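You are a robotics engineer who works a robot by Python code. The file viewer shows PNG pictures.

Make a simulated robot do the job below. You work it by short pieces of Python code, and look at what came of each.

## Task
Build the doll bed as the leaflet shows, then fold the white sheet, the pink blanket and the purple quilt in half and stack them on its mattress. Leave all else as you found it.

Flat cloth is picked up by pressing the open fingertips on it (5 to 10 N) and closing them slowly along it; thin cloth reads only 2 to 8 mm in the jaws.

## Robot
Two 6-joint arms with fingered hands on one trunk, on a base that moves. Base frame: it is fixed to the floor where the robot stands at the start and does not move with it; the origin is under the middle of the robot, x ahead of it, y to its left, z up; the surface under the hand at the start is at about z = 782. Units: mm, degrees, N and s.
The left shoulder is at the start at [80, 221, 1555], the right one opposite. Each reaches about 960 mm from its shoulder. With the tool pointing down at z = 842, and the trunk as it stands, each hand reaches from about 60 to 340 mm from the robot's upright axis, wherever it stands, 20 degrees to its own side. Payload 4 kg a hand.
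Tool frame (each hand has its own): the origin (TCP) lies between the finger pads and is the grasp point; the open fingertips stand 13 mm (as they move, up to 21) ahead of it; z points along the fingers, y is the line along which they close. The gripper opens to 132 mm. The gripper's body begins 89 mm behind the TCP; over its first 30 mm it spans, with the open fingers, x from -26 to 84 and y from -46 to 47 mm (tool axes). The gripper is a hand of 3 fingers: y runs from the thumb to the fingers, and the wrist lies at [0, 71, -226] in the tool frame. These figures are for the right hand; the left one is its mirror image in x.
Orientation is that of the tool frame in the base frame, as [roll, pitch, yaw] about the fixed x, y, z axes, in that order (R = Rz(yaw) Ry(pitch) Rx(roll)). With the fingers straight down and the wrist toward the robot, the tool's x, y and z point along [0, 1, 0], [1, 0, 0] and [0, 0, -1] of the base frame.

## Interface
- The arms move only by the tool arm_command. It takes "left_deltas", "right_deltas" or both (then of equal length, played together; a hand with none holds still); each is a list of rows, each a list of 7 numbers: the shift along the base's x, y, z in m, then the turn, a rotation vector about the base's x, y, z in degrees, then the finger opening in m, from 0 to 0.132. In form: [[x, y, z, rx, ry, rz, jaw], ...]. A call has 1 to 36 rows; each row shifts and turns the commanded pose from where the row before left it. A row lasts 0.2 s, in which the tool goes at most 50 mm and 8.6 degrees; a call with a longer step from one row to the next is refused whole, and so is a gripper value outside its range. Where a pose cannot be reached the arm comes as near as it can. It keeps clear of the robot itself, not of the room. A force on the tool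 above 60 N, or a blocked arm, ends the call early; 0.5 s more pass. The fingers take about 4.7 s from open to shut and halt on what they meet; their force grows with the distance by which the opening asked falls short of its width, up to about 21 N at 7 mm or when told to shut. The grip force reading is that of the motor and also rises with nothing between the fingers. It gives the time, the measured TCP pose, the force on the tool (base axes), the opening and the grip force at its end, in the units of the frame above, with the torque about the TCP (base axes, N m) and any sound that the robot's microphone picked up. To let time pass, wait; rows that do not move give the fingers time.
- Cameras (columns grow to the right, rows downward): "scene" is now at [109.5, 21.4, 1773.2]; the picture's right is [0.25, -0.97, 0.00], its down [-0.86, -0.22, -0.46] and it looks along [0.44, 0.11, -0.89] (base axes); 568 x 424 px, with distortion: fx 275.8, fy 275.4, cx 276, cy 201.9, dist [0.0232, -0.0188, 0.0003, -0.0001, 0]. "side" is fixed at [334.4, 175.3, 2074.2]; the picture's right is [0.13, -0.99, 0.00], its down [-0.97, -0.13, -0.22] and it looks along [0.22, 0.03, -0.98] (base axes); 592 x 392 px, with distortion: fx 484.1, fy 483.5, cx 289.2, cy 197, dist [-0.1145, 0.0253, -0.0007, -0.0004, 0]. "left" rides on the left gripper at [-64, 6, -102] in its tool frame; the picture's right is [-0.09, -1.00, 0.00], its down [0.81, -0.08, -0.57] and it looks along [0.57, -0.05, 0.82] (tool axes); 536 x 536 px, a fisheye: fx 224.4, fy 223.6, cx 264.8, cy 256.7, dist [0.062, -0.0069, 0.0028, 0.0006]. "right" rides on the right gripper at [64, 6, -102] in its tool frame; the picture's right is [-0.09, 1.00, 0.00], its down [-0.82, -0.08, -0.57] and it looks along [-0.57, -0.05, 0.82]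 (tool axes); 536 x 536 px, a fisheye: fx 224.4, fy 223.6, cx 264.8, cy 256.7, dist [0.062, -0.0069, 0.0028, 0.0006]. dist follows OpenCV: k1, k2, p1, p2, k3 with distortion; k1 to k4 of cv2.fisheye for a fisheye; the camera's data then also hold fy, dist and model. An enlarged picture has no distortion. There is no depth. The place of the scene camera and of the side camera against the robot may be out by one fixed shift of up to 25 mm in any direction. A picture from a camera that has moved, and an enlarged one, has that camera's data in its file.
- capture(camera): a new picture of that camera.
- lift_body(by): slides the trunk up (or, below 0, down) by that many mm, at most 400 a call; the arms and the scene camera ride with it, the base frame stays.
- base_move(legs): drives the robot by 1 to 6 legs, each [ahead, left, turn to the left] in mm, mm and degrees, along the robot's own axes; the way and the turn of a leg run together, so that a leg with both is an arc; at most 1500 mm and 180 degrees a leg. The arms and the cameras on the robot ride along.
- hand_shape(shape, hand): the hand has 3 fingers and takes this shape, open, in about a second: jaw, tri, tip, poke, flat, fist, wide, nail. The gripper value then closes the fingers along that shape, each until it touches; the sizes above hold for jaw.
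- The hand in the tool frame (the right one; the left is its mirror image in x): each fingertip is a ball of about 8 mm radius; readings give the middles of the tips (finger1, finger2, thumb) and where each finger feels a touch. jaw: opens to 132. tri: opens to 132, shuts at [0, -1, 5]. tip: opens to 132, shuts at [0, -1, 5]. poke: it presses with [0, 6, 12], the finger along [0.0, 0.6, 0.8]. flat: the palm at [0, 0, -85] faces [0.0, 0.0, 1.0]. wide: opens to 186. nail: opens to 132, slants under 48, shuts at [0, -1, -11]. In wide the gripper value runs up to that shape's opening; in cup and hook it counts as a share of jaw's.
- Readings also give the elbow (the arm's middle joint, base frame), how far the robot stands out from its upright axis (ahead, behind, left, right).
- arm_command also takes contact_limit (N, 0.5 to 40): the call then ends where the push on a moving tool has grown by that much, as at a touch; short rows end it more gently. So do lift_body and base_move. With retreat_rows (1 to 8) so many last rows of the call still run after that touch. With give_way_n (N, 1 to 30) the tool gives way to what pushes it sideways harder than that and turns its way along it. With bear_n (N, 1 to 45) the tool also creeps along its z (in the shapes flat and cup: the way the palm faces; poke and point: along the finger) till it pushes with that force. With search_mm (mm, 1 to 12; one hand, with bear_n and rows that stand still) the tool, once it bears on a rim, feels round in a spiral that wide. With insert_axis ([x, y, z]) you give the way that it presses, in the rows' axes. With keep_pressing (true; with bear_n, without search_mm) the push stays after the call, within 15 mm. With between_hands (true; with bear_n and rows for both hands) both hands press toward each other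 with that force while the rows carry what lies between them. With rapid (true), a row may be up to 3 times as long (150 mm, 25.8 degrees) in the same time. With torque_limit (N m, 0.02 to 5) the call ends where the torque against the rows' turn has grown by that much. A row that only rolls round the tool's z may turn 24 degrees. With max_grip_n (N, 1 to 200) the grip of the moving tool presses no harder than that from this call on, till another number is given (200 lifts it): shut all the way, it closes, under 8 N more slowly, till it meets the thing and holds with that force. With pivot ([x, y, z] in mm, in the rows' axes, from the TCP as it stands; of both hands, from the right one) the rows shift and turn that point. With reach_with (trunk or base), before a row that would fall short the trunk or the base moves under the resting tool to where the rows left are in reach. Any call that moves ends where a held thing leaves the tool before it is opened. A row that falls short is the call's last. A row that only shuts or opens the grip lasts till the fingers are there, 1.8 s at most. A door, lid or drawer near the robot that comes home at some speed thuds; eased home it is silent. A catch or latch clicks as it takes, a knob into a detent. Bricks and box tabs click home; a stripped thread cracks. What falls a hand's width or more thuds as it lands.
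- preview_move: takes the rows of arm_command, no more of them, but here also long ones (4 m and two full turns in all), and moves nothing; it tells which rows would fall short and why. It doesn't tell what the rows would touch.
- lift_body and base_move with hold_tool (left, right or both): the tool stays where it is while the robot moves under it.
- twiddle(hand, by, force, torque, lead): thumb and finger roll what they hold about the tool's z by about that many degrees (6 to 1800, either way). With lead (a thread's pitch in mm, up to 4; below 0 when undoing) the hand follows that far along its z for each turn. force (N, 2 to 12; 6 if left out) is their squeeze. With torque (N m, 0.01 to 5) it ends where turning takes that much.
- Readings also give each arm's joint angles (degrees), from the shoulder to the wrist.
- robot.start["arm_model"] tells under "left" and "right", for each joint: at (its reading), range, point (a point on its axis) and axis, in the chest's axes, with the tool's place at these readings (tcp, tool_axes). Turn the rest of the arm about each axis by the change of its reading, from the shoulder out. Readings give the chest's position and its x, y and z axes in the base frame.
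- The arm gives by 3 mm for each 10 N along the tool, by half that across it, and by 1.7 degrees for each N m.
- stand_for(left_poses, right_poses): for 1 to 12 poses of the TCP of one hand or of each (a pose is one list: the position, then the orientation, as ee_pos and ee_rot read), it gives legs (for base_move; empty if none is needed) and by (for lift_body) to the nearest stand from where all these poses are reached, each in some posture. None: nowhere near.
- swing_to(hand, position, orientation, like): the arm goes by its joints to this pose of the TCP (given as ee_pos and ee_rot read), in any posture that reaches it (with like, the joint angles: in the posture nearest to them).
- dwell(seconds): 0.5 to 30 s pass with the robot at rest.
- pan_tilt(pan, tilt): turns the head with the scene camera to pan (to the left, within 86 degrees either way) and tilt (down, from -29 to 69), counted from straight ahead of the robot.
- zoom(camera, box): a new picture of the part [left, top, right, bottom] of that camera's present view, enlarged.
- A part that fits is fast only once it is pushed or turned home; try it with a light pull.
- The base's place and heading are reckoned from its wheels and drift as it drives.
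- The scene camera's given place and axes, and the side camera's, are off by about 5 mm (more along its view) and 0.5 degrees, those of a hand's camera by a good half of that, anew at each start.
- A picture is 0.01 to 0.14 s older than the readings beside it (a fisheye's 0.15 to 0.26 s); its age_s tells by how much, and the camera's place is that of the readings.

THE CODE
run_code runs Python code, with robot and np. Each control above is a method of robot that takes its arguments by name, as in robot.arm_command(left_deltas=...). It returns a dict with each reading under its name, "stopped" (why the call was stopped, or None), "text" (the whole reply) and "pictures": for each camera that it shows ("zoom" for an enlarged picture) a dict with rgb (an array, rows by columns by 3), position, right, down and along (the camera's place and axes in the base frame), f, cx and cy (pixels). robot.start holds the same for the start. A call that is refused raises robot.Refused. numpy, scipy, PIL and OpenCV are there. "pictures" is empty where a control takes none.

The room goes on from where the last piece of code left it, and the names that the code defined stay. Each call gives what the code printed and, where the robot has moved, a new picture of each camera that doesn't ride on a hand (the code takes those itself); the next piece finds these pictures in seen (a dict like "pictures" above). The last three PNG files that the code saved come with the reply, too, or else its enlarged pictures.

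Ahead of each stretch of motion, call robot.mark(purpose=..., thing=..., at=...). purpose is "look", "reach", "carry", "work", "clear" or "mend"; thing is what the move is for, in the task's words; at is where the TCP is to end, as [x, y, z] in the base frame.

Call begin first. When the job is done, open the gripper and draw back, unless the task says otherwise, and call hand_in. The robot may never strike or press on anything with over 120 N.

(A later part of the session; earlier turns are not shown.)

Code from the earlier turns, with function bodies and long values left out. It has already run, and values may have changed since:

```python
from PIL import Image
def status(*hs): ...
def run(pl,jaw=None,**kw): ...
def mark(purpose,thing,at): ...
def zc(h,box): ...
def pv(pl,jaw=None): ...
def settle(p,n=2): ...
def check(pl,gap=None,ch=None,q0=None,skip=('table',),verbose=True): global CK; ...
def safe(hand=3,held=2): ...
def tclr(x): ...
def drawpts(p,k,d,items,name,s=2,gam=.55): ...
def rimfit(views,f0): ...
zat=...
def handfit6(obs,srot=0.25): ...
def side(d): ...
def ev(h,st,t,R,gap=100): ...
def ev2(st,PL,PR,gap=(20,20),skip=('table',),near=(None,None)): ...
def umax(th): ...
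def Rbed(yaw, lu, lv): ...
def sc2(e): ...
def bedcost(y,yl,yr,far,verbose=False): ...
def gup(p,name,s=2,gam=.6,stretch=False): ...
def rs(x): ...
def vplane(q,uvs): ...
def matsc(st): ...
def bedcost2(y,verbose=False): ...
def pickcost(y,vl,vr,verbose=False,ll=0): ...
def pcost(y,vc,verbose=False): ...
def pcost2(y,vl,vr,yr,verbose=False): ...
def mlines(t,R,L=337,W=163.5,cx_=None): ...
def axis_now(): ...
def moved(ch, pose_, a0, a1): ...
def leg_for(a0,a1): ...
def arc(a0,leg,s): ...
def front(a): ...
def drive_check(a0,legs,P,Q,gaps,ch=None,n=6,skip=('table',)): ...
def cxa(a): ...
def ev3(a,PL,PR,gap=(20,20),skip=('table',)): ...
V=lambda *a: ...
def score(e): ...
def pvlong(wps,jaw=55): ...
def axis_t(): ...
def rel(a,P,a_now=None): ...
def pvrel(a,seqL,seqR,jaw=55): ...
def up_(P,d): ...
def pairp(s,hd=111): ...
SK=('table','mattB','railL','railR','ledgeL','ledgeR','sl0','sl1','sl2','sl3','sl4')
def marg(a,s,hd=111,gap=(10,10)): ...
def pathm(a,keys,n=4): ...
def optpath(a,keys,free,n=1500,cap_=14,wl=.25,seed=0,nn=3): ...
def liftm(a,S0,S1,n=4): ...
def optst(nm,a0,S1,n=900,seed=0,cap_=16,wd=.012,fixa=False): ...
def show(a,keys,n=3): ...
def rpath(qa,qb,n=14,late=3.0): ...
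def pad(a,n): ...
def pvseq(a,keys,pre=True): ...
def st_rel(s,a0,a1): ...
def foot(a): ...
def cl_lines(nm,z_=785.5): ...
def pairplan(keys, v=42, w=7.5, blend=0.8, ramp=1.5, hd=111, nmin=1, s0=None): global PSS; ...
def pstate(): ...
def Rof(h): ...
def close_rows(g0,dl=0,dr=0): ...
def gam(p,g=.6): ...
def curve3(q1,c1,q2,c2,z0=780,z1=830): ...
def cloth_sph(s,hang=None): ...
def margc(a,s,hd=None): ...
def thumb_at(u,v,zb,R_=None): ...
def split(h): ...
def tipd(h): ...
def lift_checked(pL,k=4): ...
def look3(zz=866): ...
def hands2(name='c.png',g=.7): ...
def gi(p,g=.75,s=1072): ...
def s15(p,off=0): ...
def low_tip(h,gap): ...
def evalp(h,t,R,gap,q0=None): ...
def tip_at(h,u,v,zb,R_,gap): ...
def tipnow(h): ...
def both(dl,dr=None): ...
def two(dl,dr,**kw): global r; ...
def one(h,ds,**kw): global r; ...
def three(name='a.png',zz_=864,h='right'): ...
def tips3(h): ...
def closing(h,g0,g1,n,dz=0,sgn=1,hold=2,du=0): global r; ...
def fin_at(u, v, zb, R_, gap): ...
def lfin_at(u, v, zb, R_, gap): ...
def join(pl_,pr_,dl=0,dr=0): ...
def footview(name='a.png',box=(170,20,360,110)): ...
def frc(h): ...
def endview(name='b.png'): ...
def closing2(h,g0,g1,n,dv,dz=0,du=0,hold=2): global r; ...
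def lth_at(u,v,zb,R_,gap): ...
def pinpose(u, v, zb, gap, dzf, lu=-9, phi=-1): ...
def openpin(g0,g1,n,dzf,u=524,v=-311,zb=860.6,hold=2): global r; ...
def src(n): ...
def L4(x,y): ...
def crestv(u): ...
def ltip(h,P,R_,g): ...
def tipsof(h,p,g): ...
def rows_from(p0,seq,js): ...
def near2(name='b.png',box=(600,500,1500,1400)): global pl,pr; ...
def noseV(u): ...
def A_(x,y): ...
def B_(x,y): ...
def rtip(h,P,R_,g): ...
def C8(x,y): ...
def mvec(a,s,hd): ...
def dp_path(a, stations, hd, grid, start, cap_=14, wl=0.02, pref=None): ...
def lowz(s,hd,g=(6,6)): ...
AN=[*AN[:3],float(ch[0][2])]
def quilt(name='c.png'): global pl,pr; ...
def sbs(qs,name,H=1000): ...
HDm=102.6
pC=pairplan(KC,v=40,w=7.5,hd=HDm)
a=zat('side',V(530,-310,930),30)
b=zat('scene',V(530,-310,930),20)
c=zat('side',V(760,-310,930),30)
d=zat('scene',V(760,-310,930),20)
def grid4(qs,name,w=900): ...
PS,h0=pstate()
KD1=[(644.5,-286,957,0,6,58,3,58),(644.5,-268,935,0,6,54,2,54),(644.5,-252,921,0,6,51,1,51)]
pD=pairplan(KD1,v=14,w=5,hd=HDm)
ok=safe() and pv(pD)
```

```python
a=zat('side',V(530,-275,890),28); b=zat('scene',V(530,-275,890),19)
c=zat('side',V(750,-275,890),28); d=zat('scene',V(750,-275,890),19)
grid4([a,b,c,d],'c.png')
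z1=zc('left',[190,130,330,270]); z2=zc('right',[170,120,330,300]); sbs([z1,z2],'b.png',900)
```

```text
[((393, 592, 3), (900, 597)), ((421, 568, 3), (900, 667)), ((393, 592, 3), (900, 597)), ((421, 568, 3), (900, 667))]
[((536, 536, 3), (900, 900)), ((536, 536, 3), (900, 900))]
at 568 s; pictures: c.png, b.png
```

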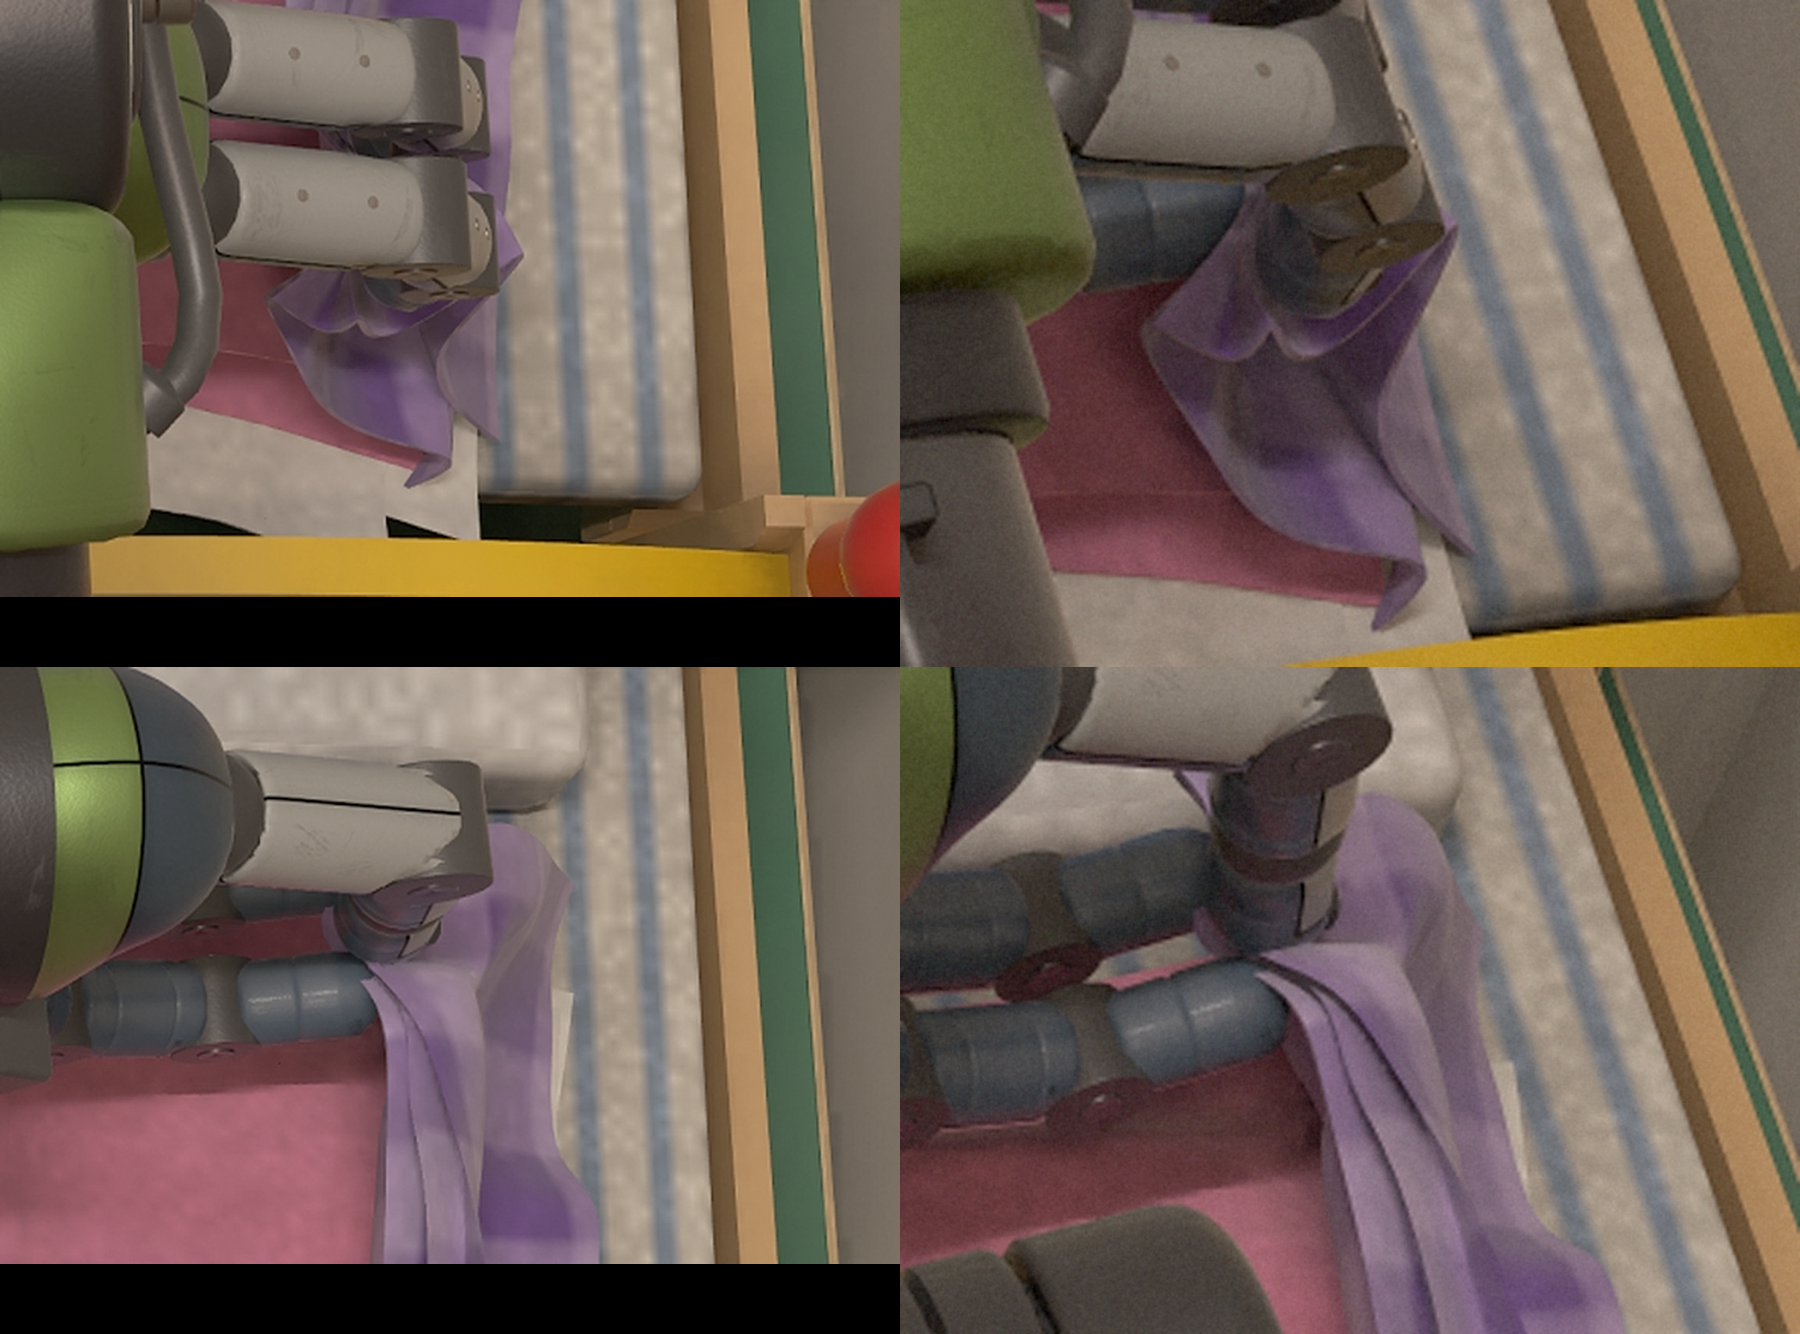

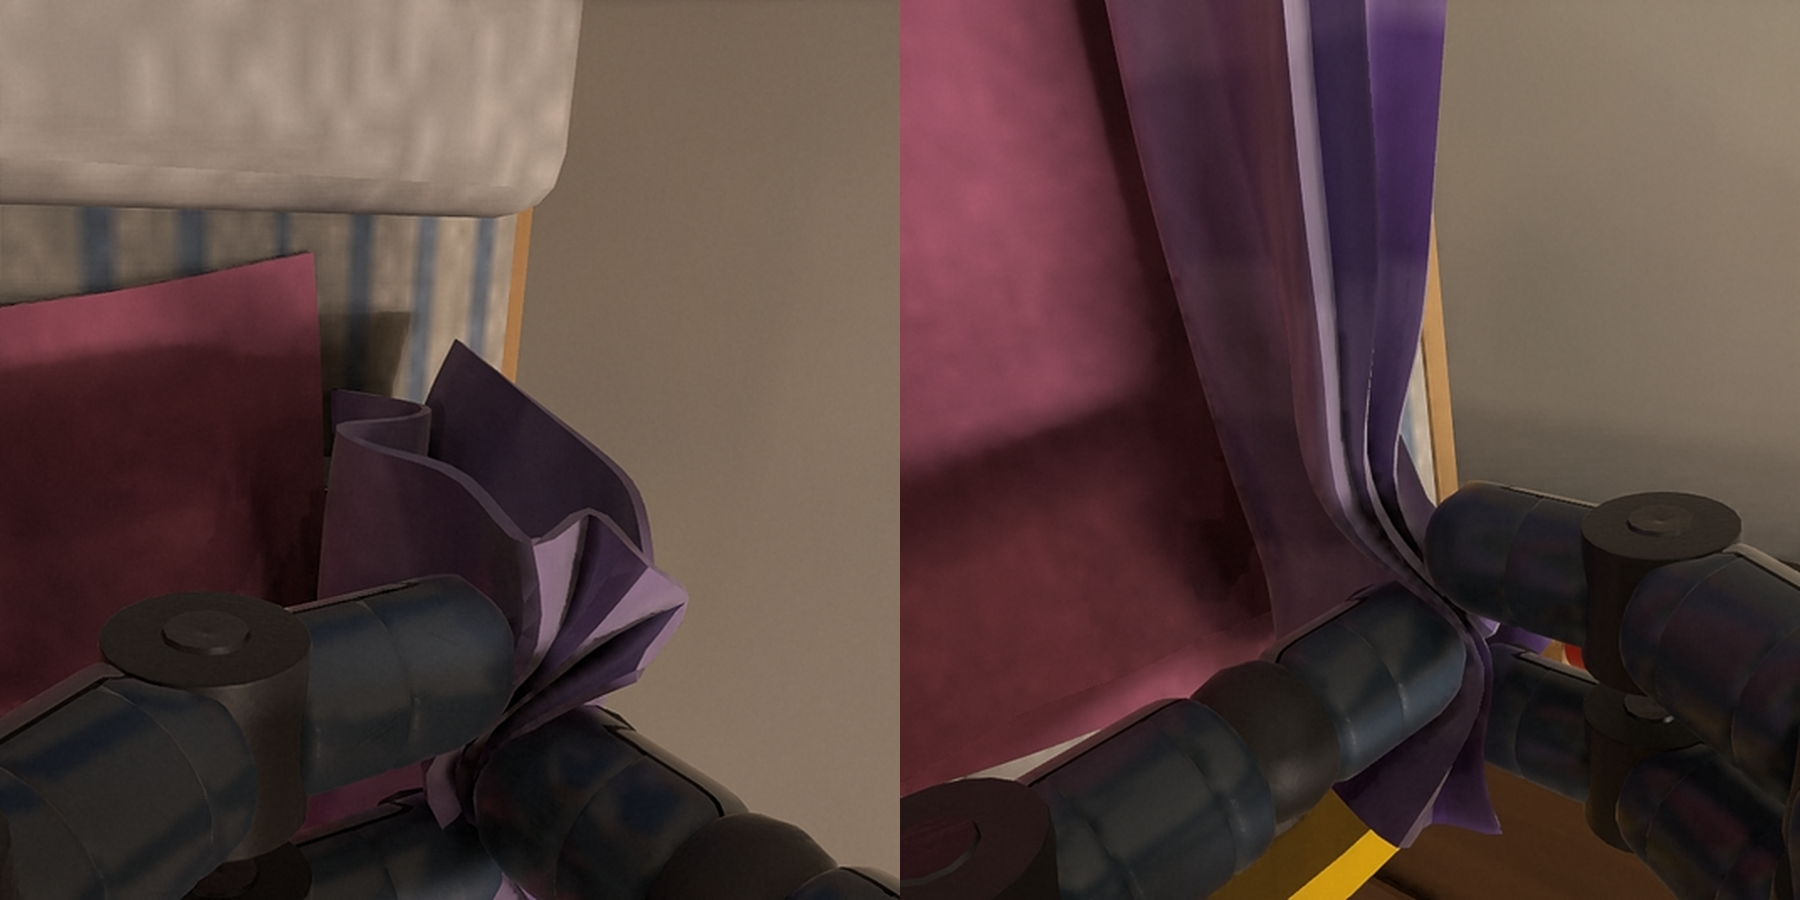

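```python
PS,h0=pstate(); print(PS.round(1),h0)
KD2=[(644.5,-235,921,-.5,6,50,1,50),(644.5,-219,917,-1,6,49,0,49)]
pD=pairplan(KD2,v=10,w=5,hd=HDm); check(pD,8,skip=SK); ok=safe() and pv(pD); print(ok,len(pD['left']))
if ok:
    r=run(settle(pD,2)); status('left','right'); print(tipd('left'),tipd('right'))
    zz,zs=three('a.png',868)
    a=zat('side',V(530,-255,890),28); b=zat('scene',V(530,-255,890),19)
    z1=zc('left',[190,130,330,270]); z2=zc('right',[170,120,330,300]); grid4([a,b,z1,z2],'c.png')
```

```text
[ 644.6 -251.6  920.7    0.1    5.8   51.     0.9   50.9] 102.24782324005714
left 5 rows; joint margin (44, 0, 2) arm (44.0, 'shelf11', 2) hand (29.6, 'kFL6', 3) held (999,) dq 2 q end [-10.  23.  51. 100. -56.  67.]
right 5 rows; joint margin (14, 3, 4) arm (108.4, 'shelf12', 4) hand (32.9, 'kNL27', 1) held (999,) dq 2 q end [ -30.    5.   95.   -9. -101.   97.]
  arm to arm (56, 3, 43, 20)
True 5
["left joints allow a turn about the tool's z of: [280.0, -50.0]", "right joints allow a turn about the tool's z of: [70.0, -20.0]", 'stops so far: 1']
t 569.1 stopped None
left [ 746.3 -214.2  922.2] yaw 88.6 zax [ 0.091 -0.752 -0.653] F [-0.7  0.9 -1.3] gap 6.8 grip 21.3 q [-10.  22.  53. 100. -55.  68.]
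right [ 541.9 -211.5  922.1] yaw -91.1 zax [-0.011 -0.758 -0.652] F [ 1.2 -0.8 -0.2] gap 5.9 grip 20.4 q [ -30.    4.   95.   -9. -101.   97.]
([[-12.0, 6.6, 4.1], [11.6, 7.6, 3.4], [0.0, -6.8, 1.1]], array([18.2, 18.6])) ([[11.8, 8.8, 4.1], [-12.4, 8.8, 5.1], [0.1, -4.3, 0.6]], array([17.9, 18.7]))
[((393, 592, 3), (900, 597)), ((421, 568, 3), (900, 667)), ((536, 536, 3), (900, 900)), ((536, 536, 3), (900, 900))]
at 569 s; pictures: scene, side, a.png, c.png
```

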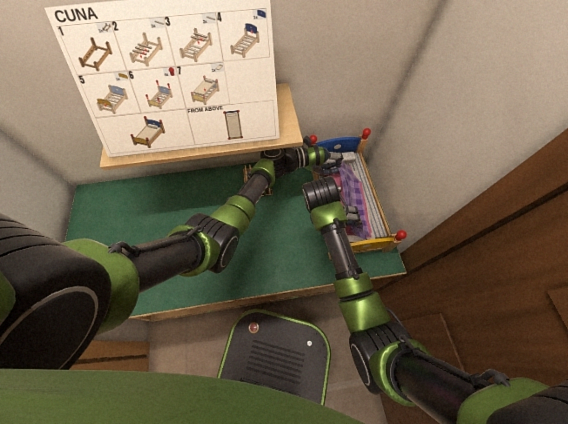

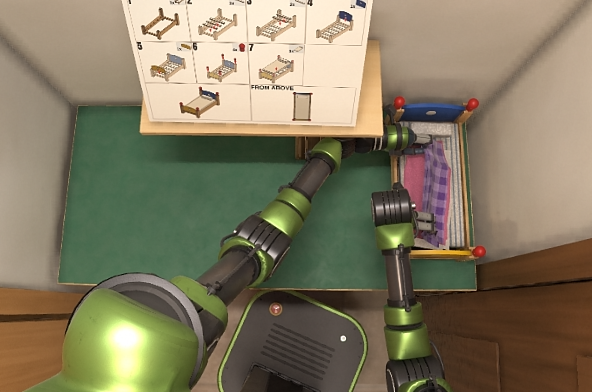

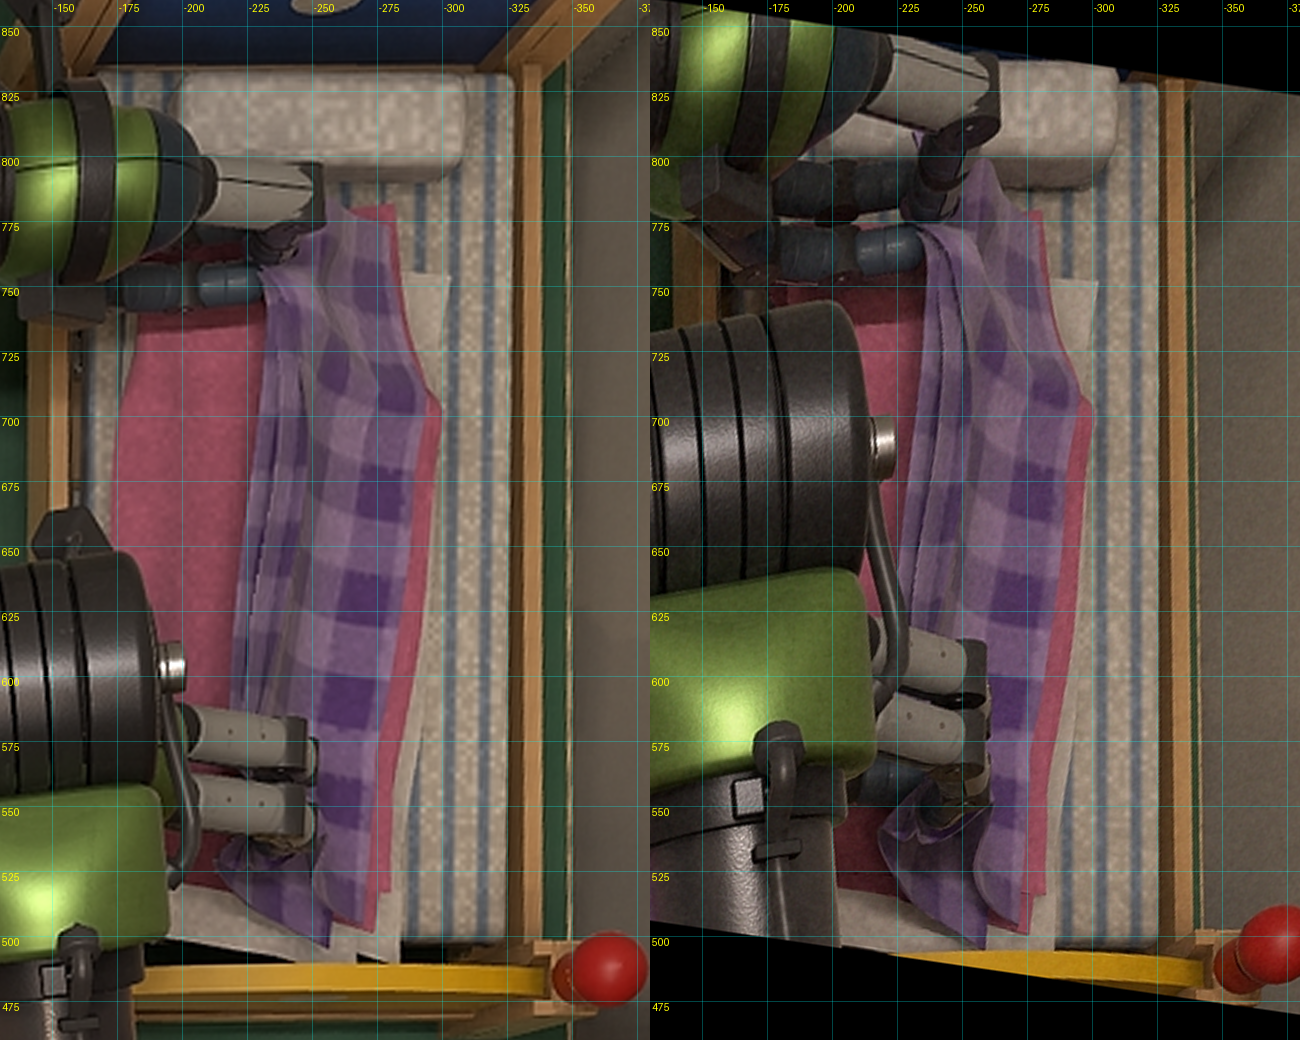

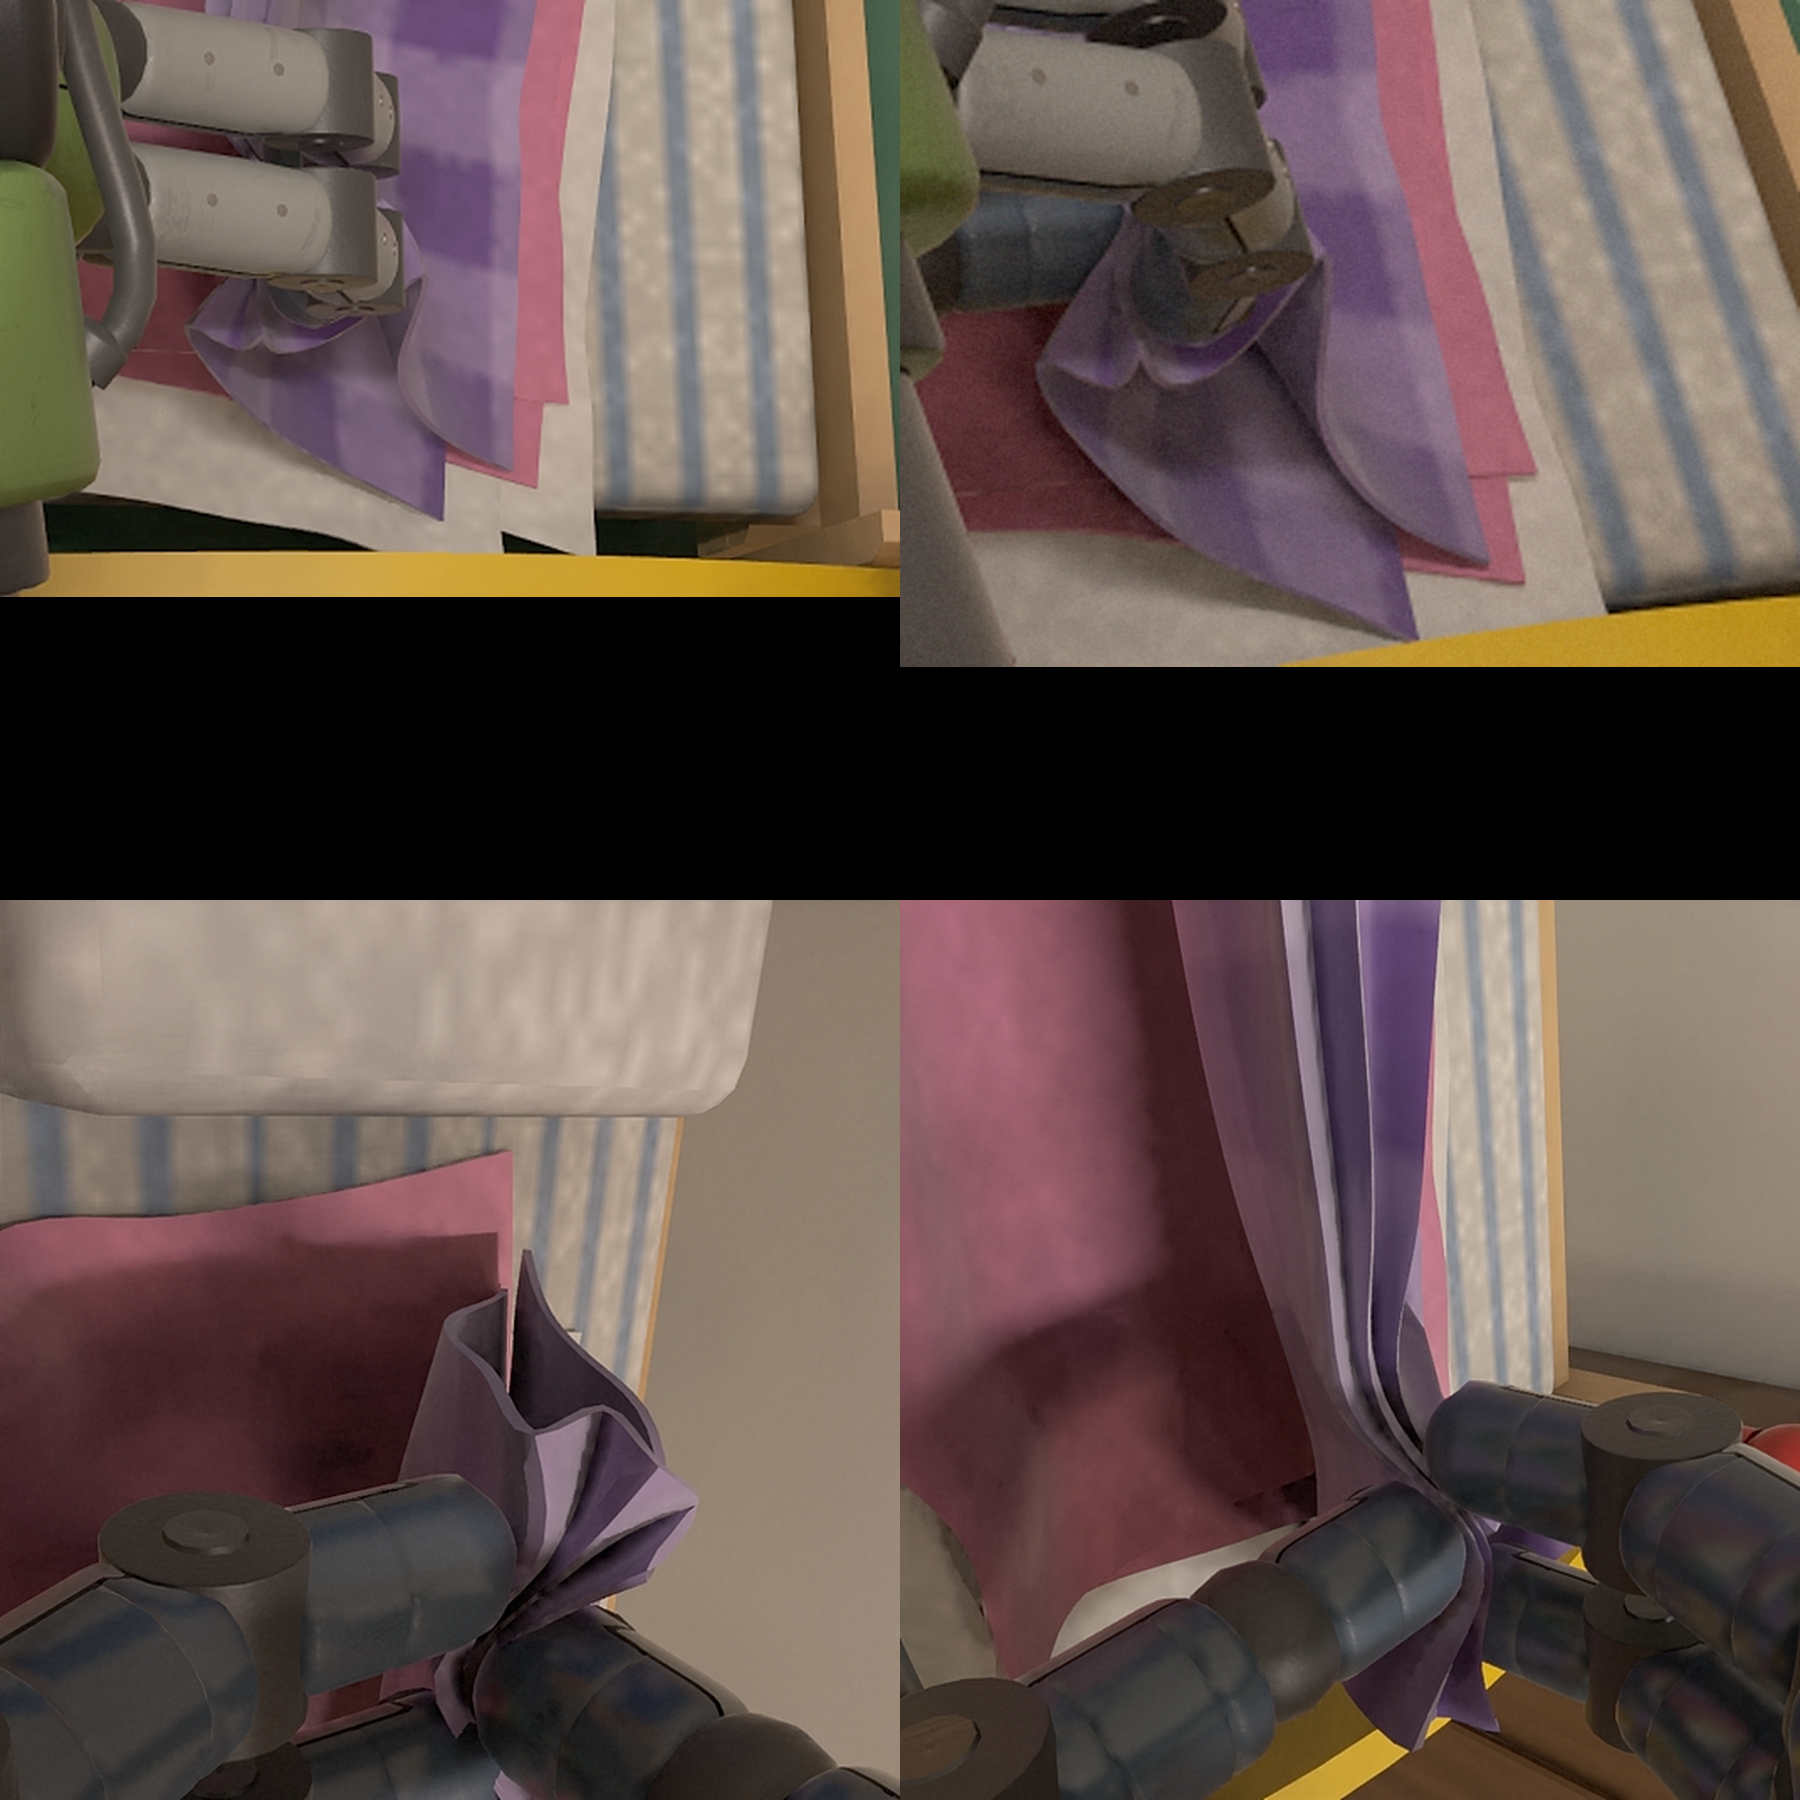

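```python
PS,h0=pstate(); print(PS.round(1),h0)
KD3=[(645,-219,903,0.5,6,49,0,49),(645.5,-222,889,2.2,6,48,0,48)]
for k in KD3: print(lowz(np.array(k,float),HDm))
pD=pairplan(KD3,v=6,w=5,hd=HDm); check(pD,8,skip=SK); ok=safe() and pv(pD); print(ok,len(pD['left']))
if ok:
    r=run(settle(pD,2)); status('left','right'); print(tipd('left'),tipd('right'))
    zz,zs=three('a.png',868)
    a=zat('side',V(530,-245,880),28); b=zat('scene',V(530,-245,880),19)
    z1=zc('left',[190,130,330,270]); z2=zc('right',[170,120,330,300]); grid4([a,b,z1,z2],'c.png')
```

```text
[ 644.4 -218.9  916.9   -0.7    5.8   49.    -0.1   49.3] 102.63639836945416
[(np.float64(888.2), [735.0, -209.0]), (np.float64(889.0), [542.0, -210.0])]
[(np.float64(874.3), [735.0, -210.0]), (np.float64(875.2), [543.0, -216.0])]
left 7 rows; joint margin (44, 5, 2) arm (45.9, 'shelf11', 0) hand (21.9, 'pillowB17', 5) held (999,) dq 2 q end [-11.  24.  46. 104. -52.  61.]
right 7 rows; joint margin (15, 0, 4) arm (109.1, 'shelf12', 0) hand (26.3, 'kNL0', 6) held (999,) dq 1 q end [-28.   4.  92.  -8. -96.  93.]
  arm to arm (56, 0, 43, 20)
True 7
["left joints allow a turn about the tool's z of: [280.0, -50.0]", "right joints allow a turn about the tool's z of: [70.0, -30.0]", 'stops so far: 1']
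t 571.0 stopped None
left [ 746.5 -212.6  894.4] yaw 92.4 zax [ 0.133 -0.734 -0.666] F [-0.4  0.7 -1. ] gap 6.8 grip 20.8 q [-11.  23.  48. 104. -52.  62.]
right [ 542.6 -219.8  894.4] yaw -88.1 zax [ 0.028 -0.74  -0.672] F [ 1.2 -0.3  0. ] gap 5.9 grip 21.0 q [-28.   3.  93.  -8. -96.  93.]
([[-12.0, 6.6, 4.1], [11.6, 7.6, 3.4], [0.0, -6.8, 1.1]], array([18.2, 18.6])) ([[11.8, 8.8, 4.1], [-12.4, 8.8, 5.1], [0.1, -4.3, 0.6]], array([17.9, 18.7]))
[((393, 592, 3), (900, 597)), ((421, 568, 3), (900, 667)), ((536, 536, 3), (900, 900)), ((536, 536, 3), (900, 900))]
at 571 s; pictures: scene, side, a.png, c.png
```

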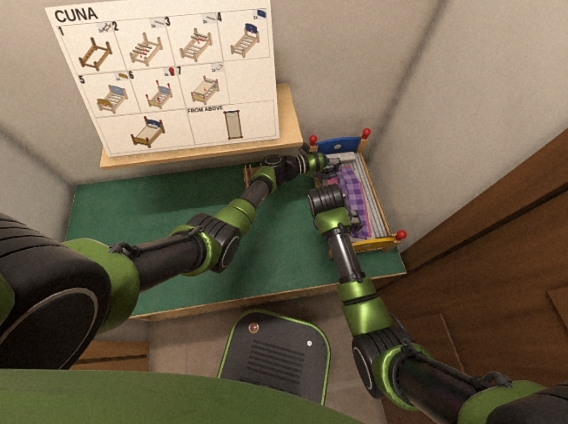

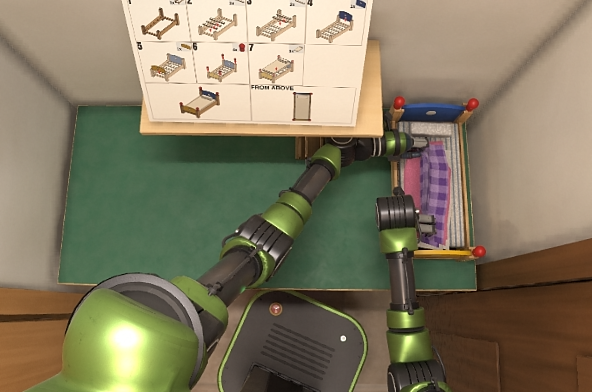

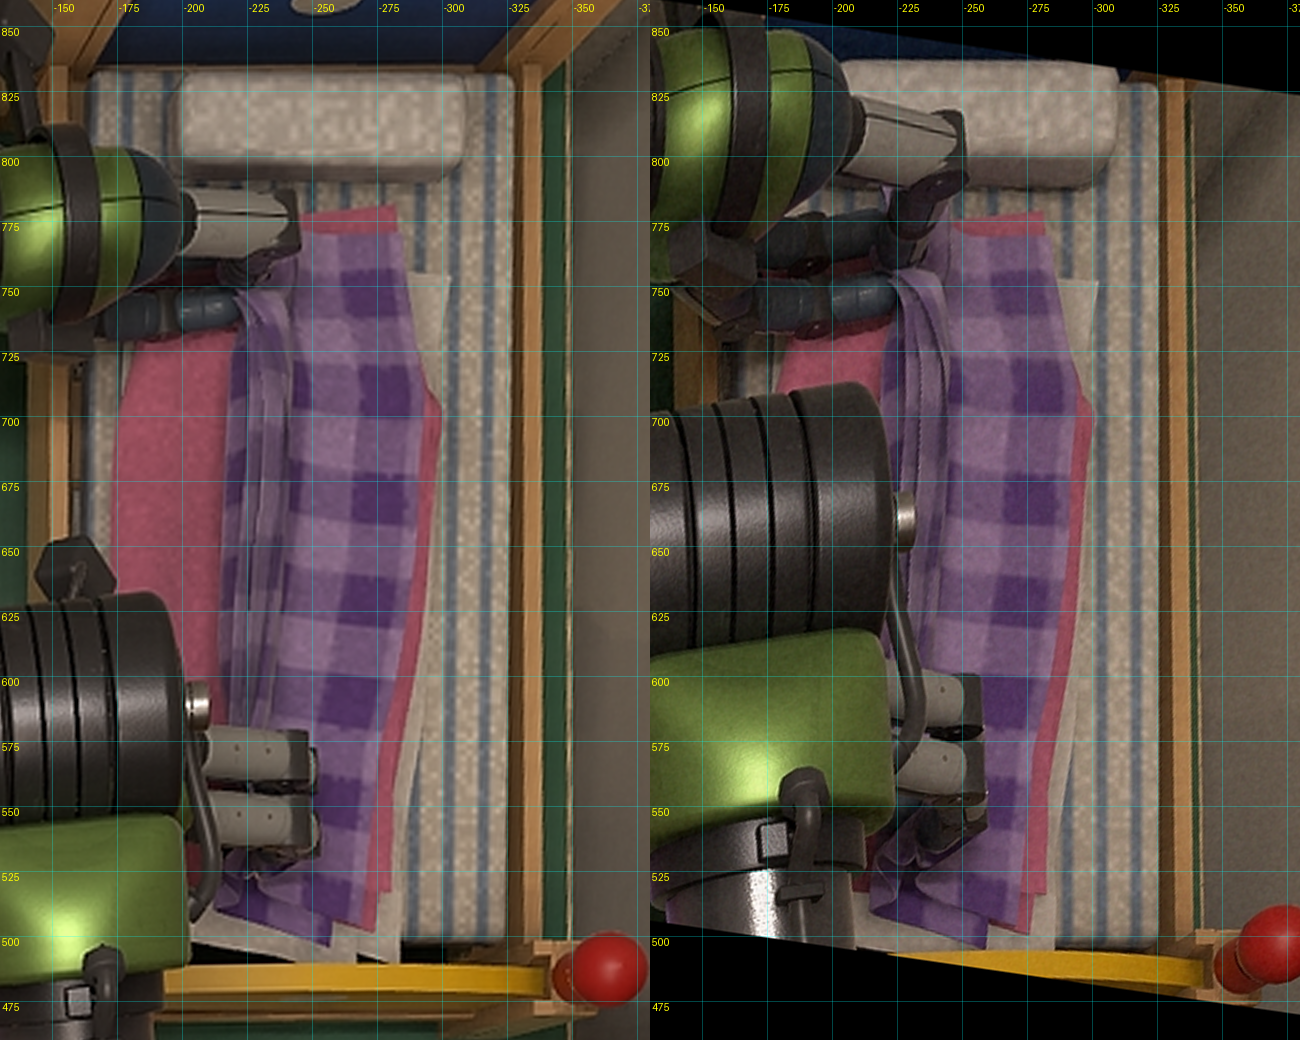

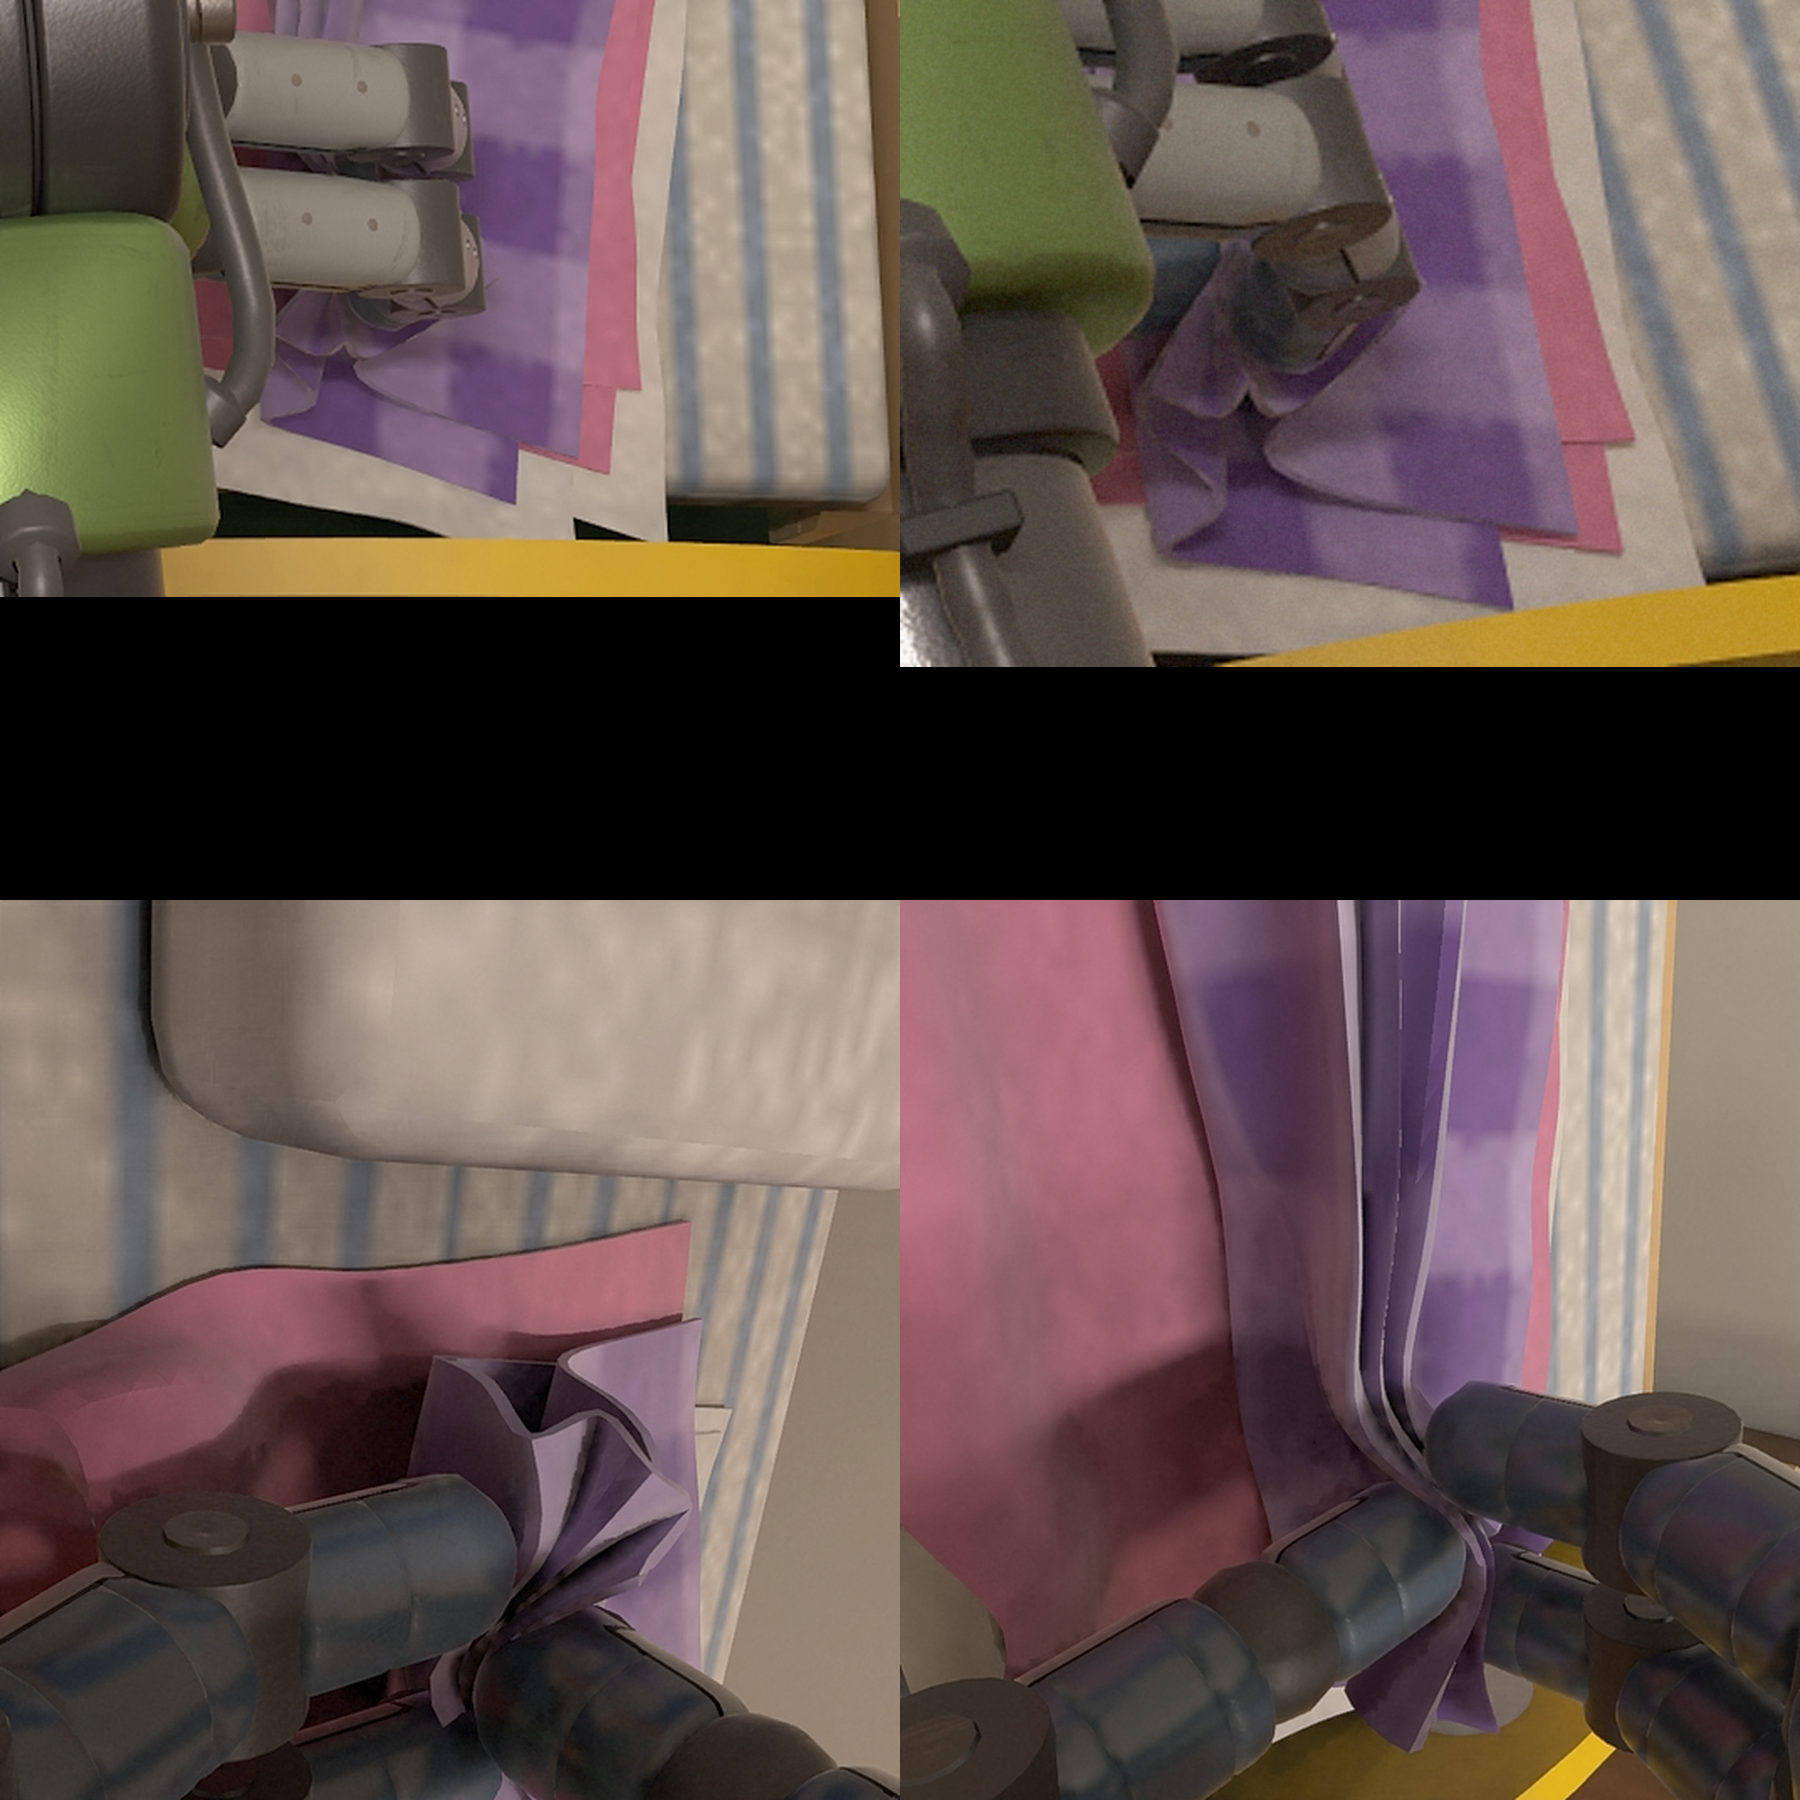

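```python
PS,h0=pstate(); print(PS.round(1),h0)
KU=[(646,-232,912,2,6,50,1,50),(647,-258,945,2,6,55,2,55),(647,-285,968,2,5,60,3,60),(647,-314,972,2,5,61,4,61)]
KD=[(647,-298,954,2,6,57,3,57),(647,-280,938,2,6,54,2,54),(647,-262,922,2,6,51,1,51),(647,-243,905,2,6,49,0,49),(647,-221,889,2,6,47,0,47)]
show(AN,[PS]+KU+KD,2)
pU=pairplan(KU,v=22,w=6,hd=HDm); check(pU,8,skip=SK); ok=safe() and pv(pU); print(ok,len(pU['left']))
```

```text
[ 645.2 -222.1  889.     2.     6.1   47.9    0.1   47.8] 102.44339003447067
[ 646. -227.  901.    2.    6.   49.    1.   49.] 18 L 45 2 59 shelf11 23 pillowB17 R 18 4 118 shelf12 29 kNL0 aa 56 cl 99 
[ 646. -232.  912.    2.    6.   50.    1.   50.] 17 L 47 2 53 shelf11 27 pillowB17 R 17 4 118 shelf12 31 kNL28 aa 57 cl 99 
[ 646. -245.  928.    2.    6.   52.    2.   52.] 15 L 47 2 47 shelf11 34 kFL6 R 15 4 120 shelf12 32 kNL27 aa 58 cl 99 
[ 647. -258.  945.    2.    6.   55.    2.   55.] 14 L 47 2 41 shelf11 43 kFL6 R 14 4 122 shelf12 38 kNL27 aa 59 cl 99 
[ 647. -272.  956.    2.    6.   58.    2.   58.] 14 L 44 2 38 shelf11 47 kFL6 R 14 4 125 shelf12 47 kNL27 aa 61 cl 99 
[ 647. -285.  968.    2.    5.   60.    3.   60.] 14 L 42 2 36 shelf11 53 kFL6 R 14 4 128 shelf12 59 kNL27 aa 63 cl 99 
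[ 647. -300.  970.    2.    5.   60.    4.   60.] 15 L 38 2 34 shelf11 56 kFL6 R 15 4 133 shelf12 59 kNR23 aa 64 cl 99 
[ 647. -314.  972.    2.    5.   61.    4.   61.] 15 L 33 2 33 shelf11 62 shelf8 R 16 4 138 shelf12 53 kNR23 aa 65 cl 99 
[ 647. -306.  963.    2.    6.   59.    4.   59.] 16 L 35 2 35 shelf11 56 kFL6 R 16 4 136 shelf12 52 kNR17 aa 63 cl 99 
[ 647. -298.  954.    2.    6.   57.    3.   57.] 16 L 38 2 37 shelf11 51 kFL6 R 16 4 133 shelf12 48 kNR17 aa 61 cl 99 
[ 647. -289.  946.    2.    6.   56.    2.   56.] 16 L 39 2 39 shelf11 45 kFL6 R 16 4 130 shelf12 48 kNR17 aa 60 cl 99 
[ 647. -280.  938.    2.    6.   54.    2.   54.] 16 L 40 2 41 shelf11 39 kFL6 R 16 4 127 shelf12 46 kNL0 aa 59 cl 99 
[ 647. -271.  930.    2.    6.   52.    2.   52.] 16 L 41 2 43 shelf11 35 kFL6 R 16 4 124 shelf12 41 kNL28 aa 58 cl 99 
[ 647. -262.  922.    2.    6.   51.    1.   51.] 16 L 42 2 46 shelf11 32 kFL6 R 16 4 121 shelf12 36 kNL28 aa 57 cl 99 
[ 647. -252.  914.    2.    6.   50.    0.   50.] 17 L 42 2 50 shelf11 27 pillowB17 R 17 4 118 shelf12 34 kNL28 aa 56 cl 99 
[ 647. -243.  905.    2.    6.   49.    0.   49.] 17 L 42 2 54 shelf11 23 pillowB17 R 17 4 115 shelf12 32 kNL0 aa 56 cl 99 
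[ 647. -232.  897.    2.    6.   48.    0.   48.] 16 L 43 2 58 shelf11 21 pillowB17 R 18 4 115 shelf12 29 kNL0 aa 56 cl 99 
[ 647. -221.  889.    2.    6.   47.    0.   47.] 15 L 43 2 62 shelf11 20 pillowB17 R 19 4 115 shelf12 29 kNL0 aa 56 cl 99 
left 8 rows; joint margin (34, 7, 2) arm (33.2, 'shelf11', 7) hand (22.1, 'pillowB17', 0) held (999,) dq 5 q end [-17.  33.  36. 122. -55.  52.]
right 8 rows; joint margin (14, 3, 4) arm (117.3, 'shelf12', 0) hand (27.6, 'kNL0', 0) held (999,) dq 3 q end [-21.   1. 103. -21. -99.  79.]
  arm to arm (56, 0, 43, 20)
True 8
at 571 s; pictures: scene, side
```

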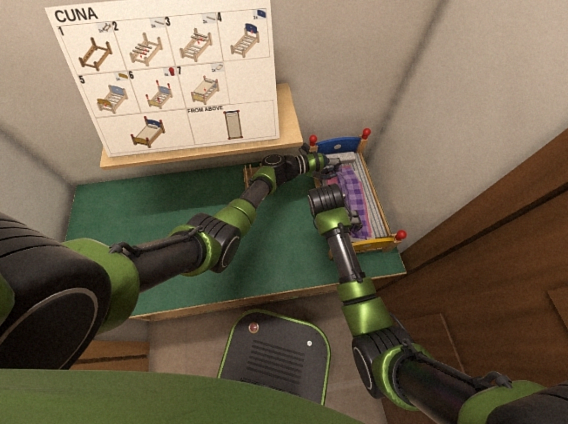

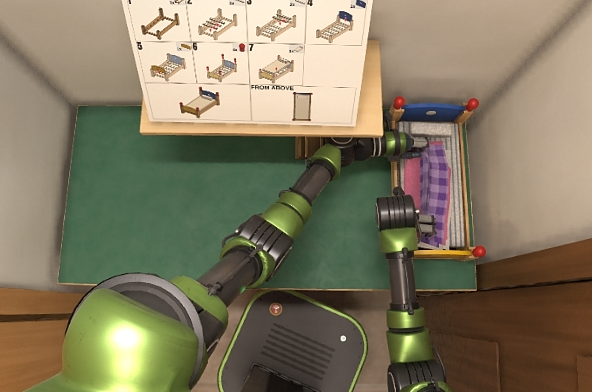

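```python
KU=[(646,-231,914,2,6,50,1,50),(647,-250,950,2,6,56,2,56),(647,-274,973,2,5,61,3,61),(647,-314,974,2,5,61,4,61)]
pU=pairplan(KU,v=20,w=6,hd=HDm); check(pU,8,skip=SK); ok=safe() and pv(pU); print(ok,len(pU['left']))
if ok:
    mark('mend','purple quilt',V(647,-221,889))
    r=run(settle(pU,2)); status('left','right'); print(tipd('left'),tipd('right'))
    zz,zs=three('a.png',890)
    a=zat('side',V(530,-325,920),28); b=zat('scene',V(530,-325,920),19)
    z1=zc('left',[150,130,330,290]); z2=zc('right',[110,60,330,300]); grid4([a,b,z1,z2],'c.png')
```

```text
left 9 rows; joint margin (35, 8, 2) arm (31.8, 'shelf11', 8) hand (22.1, 'pillowB17', 0) held (999,) dq 5 q end [-17.  32.  37. 121. -54.  52.]
right 9 rows; joint margin (13, 4, 4) arm (117.2, 'shelf12', 0) hand (27.7, 'kNL0', 0) held (999,) dq 3 q end [-21.   2. 103. -21. -99.  79.]
  arm to arm (56, 0, 43, 20)
True 9
["left joints allow a turn about the tool's z of: [40.0, -120.0]", "right joints allow a turn about the tool's z of: [80.0, -30.0]", 'stops so far: 1']
t 573.5 stopped None
left [ 748.9 -303.1  977.7] yaw 92.3 zax [ 0.118 -0.869 -0.48 ] F [-1.5  1.6 -1.8] gap 6.8 grip 20.9 q [-17.  31.  39. 121. -54.  53.]
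right [ 543.3 -311.   977.6] yaw -87.4 zax [ 0.094 -0.871 -0.482] F [ 1.5 -0.6 -0.1] gap 5.9 grip 21.1 q [ -21.    1.  103.  -21. -100.   79.]
([[-12.0, 6.6, 4.1], [11.6, 7.6, 3.4], [0.0, -6.8, 1.1]], array([18.2, 18.6])) ([[11.8, 8.8, 4.1], [-12.4, 8.8, 5.1], [0.1, -4.3, 0.6]], array([17.9, 18.7]))
[((393, 592, 3), (900, 597)), ((421, 568, 3), (900, 667)), ((536, 536, 3), (900, 900)), ((536, 536, 3), (900, 900))]
at 574 s; pictures: scene, side, a.png, c.png
```

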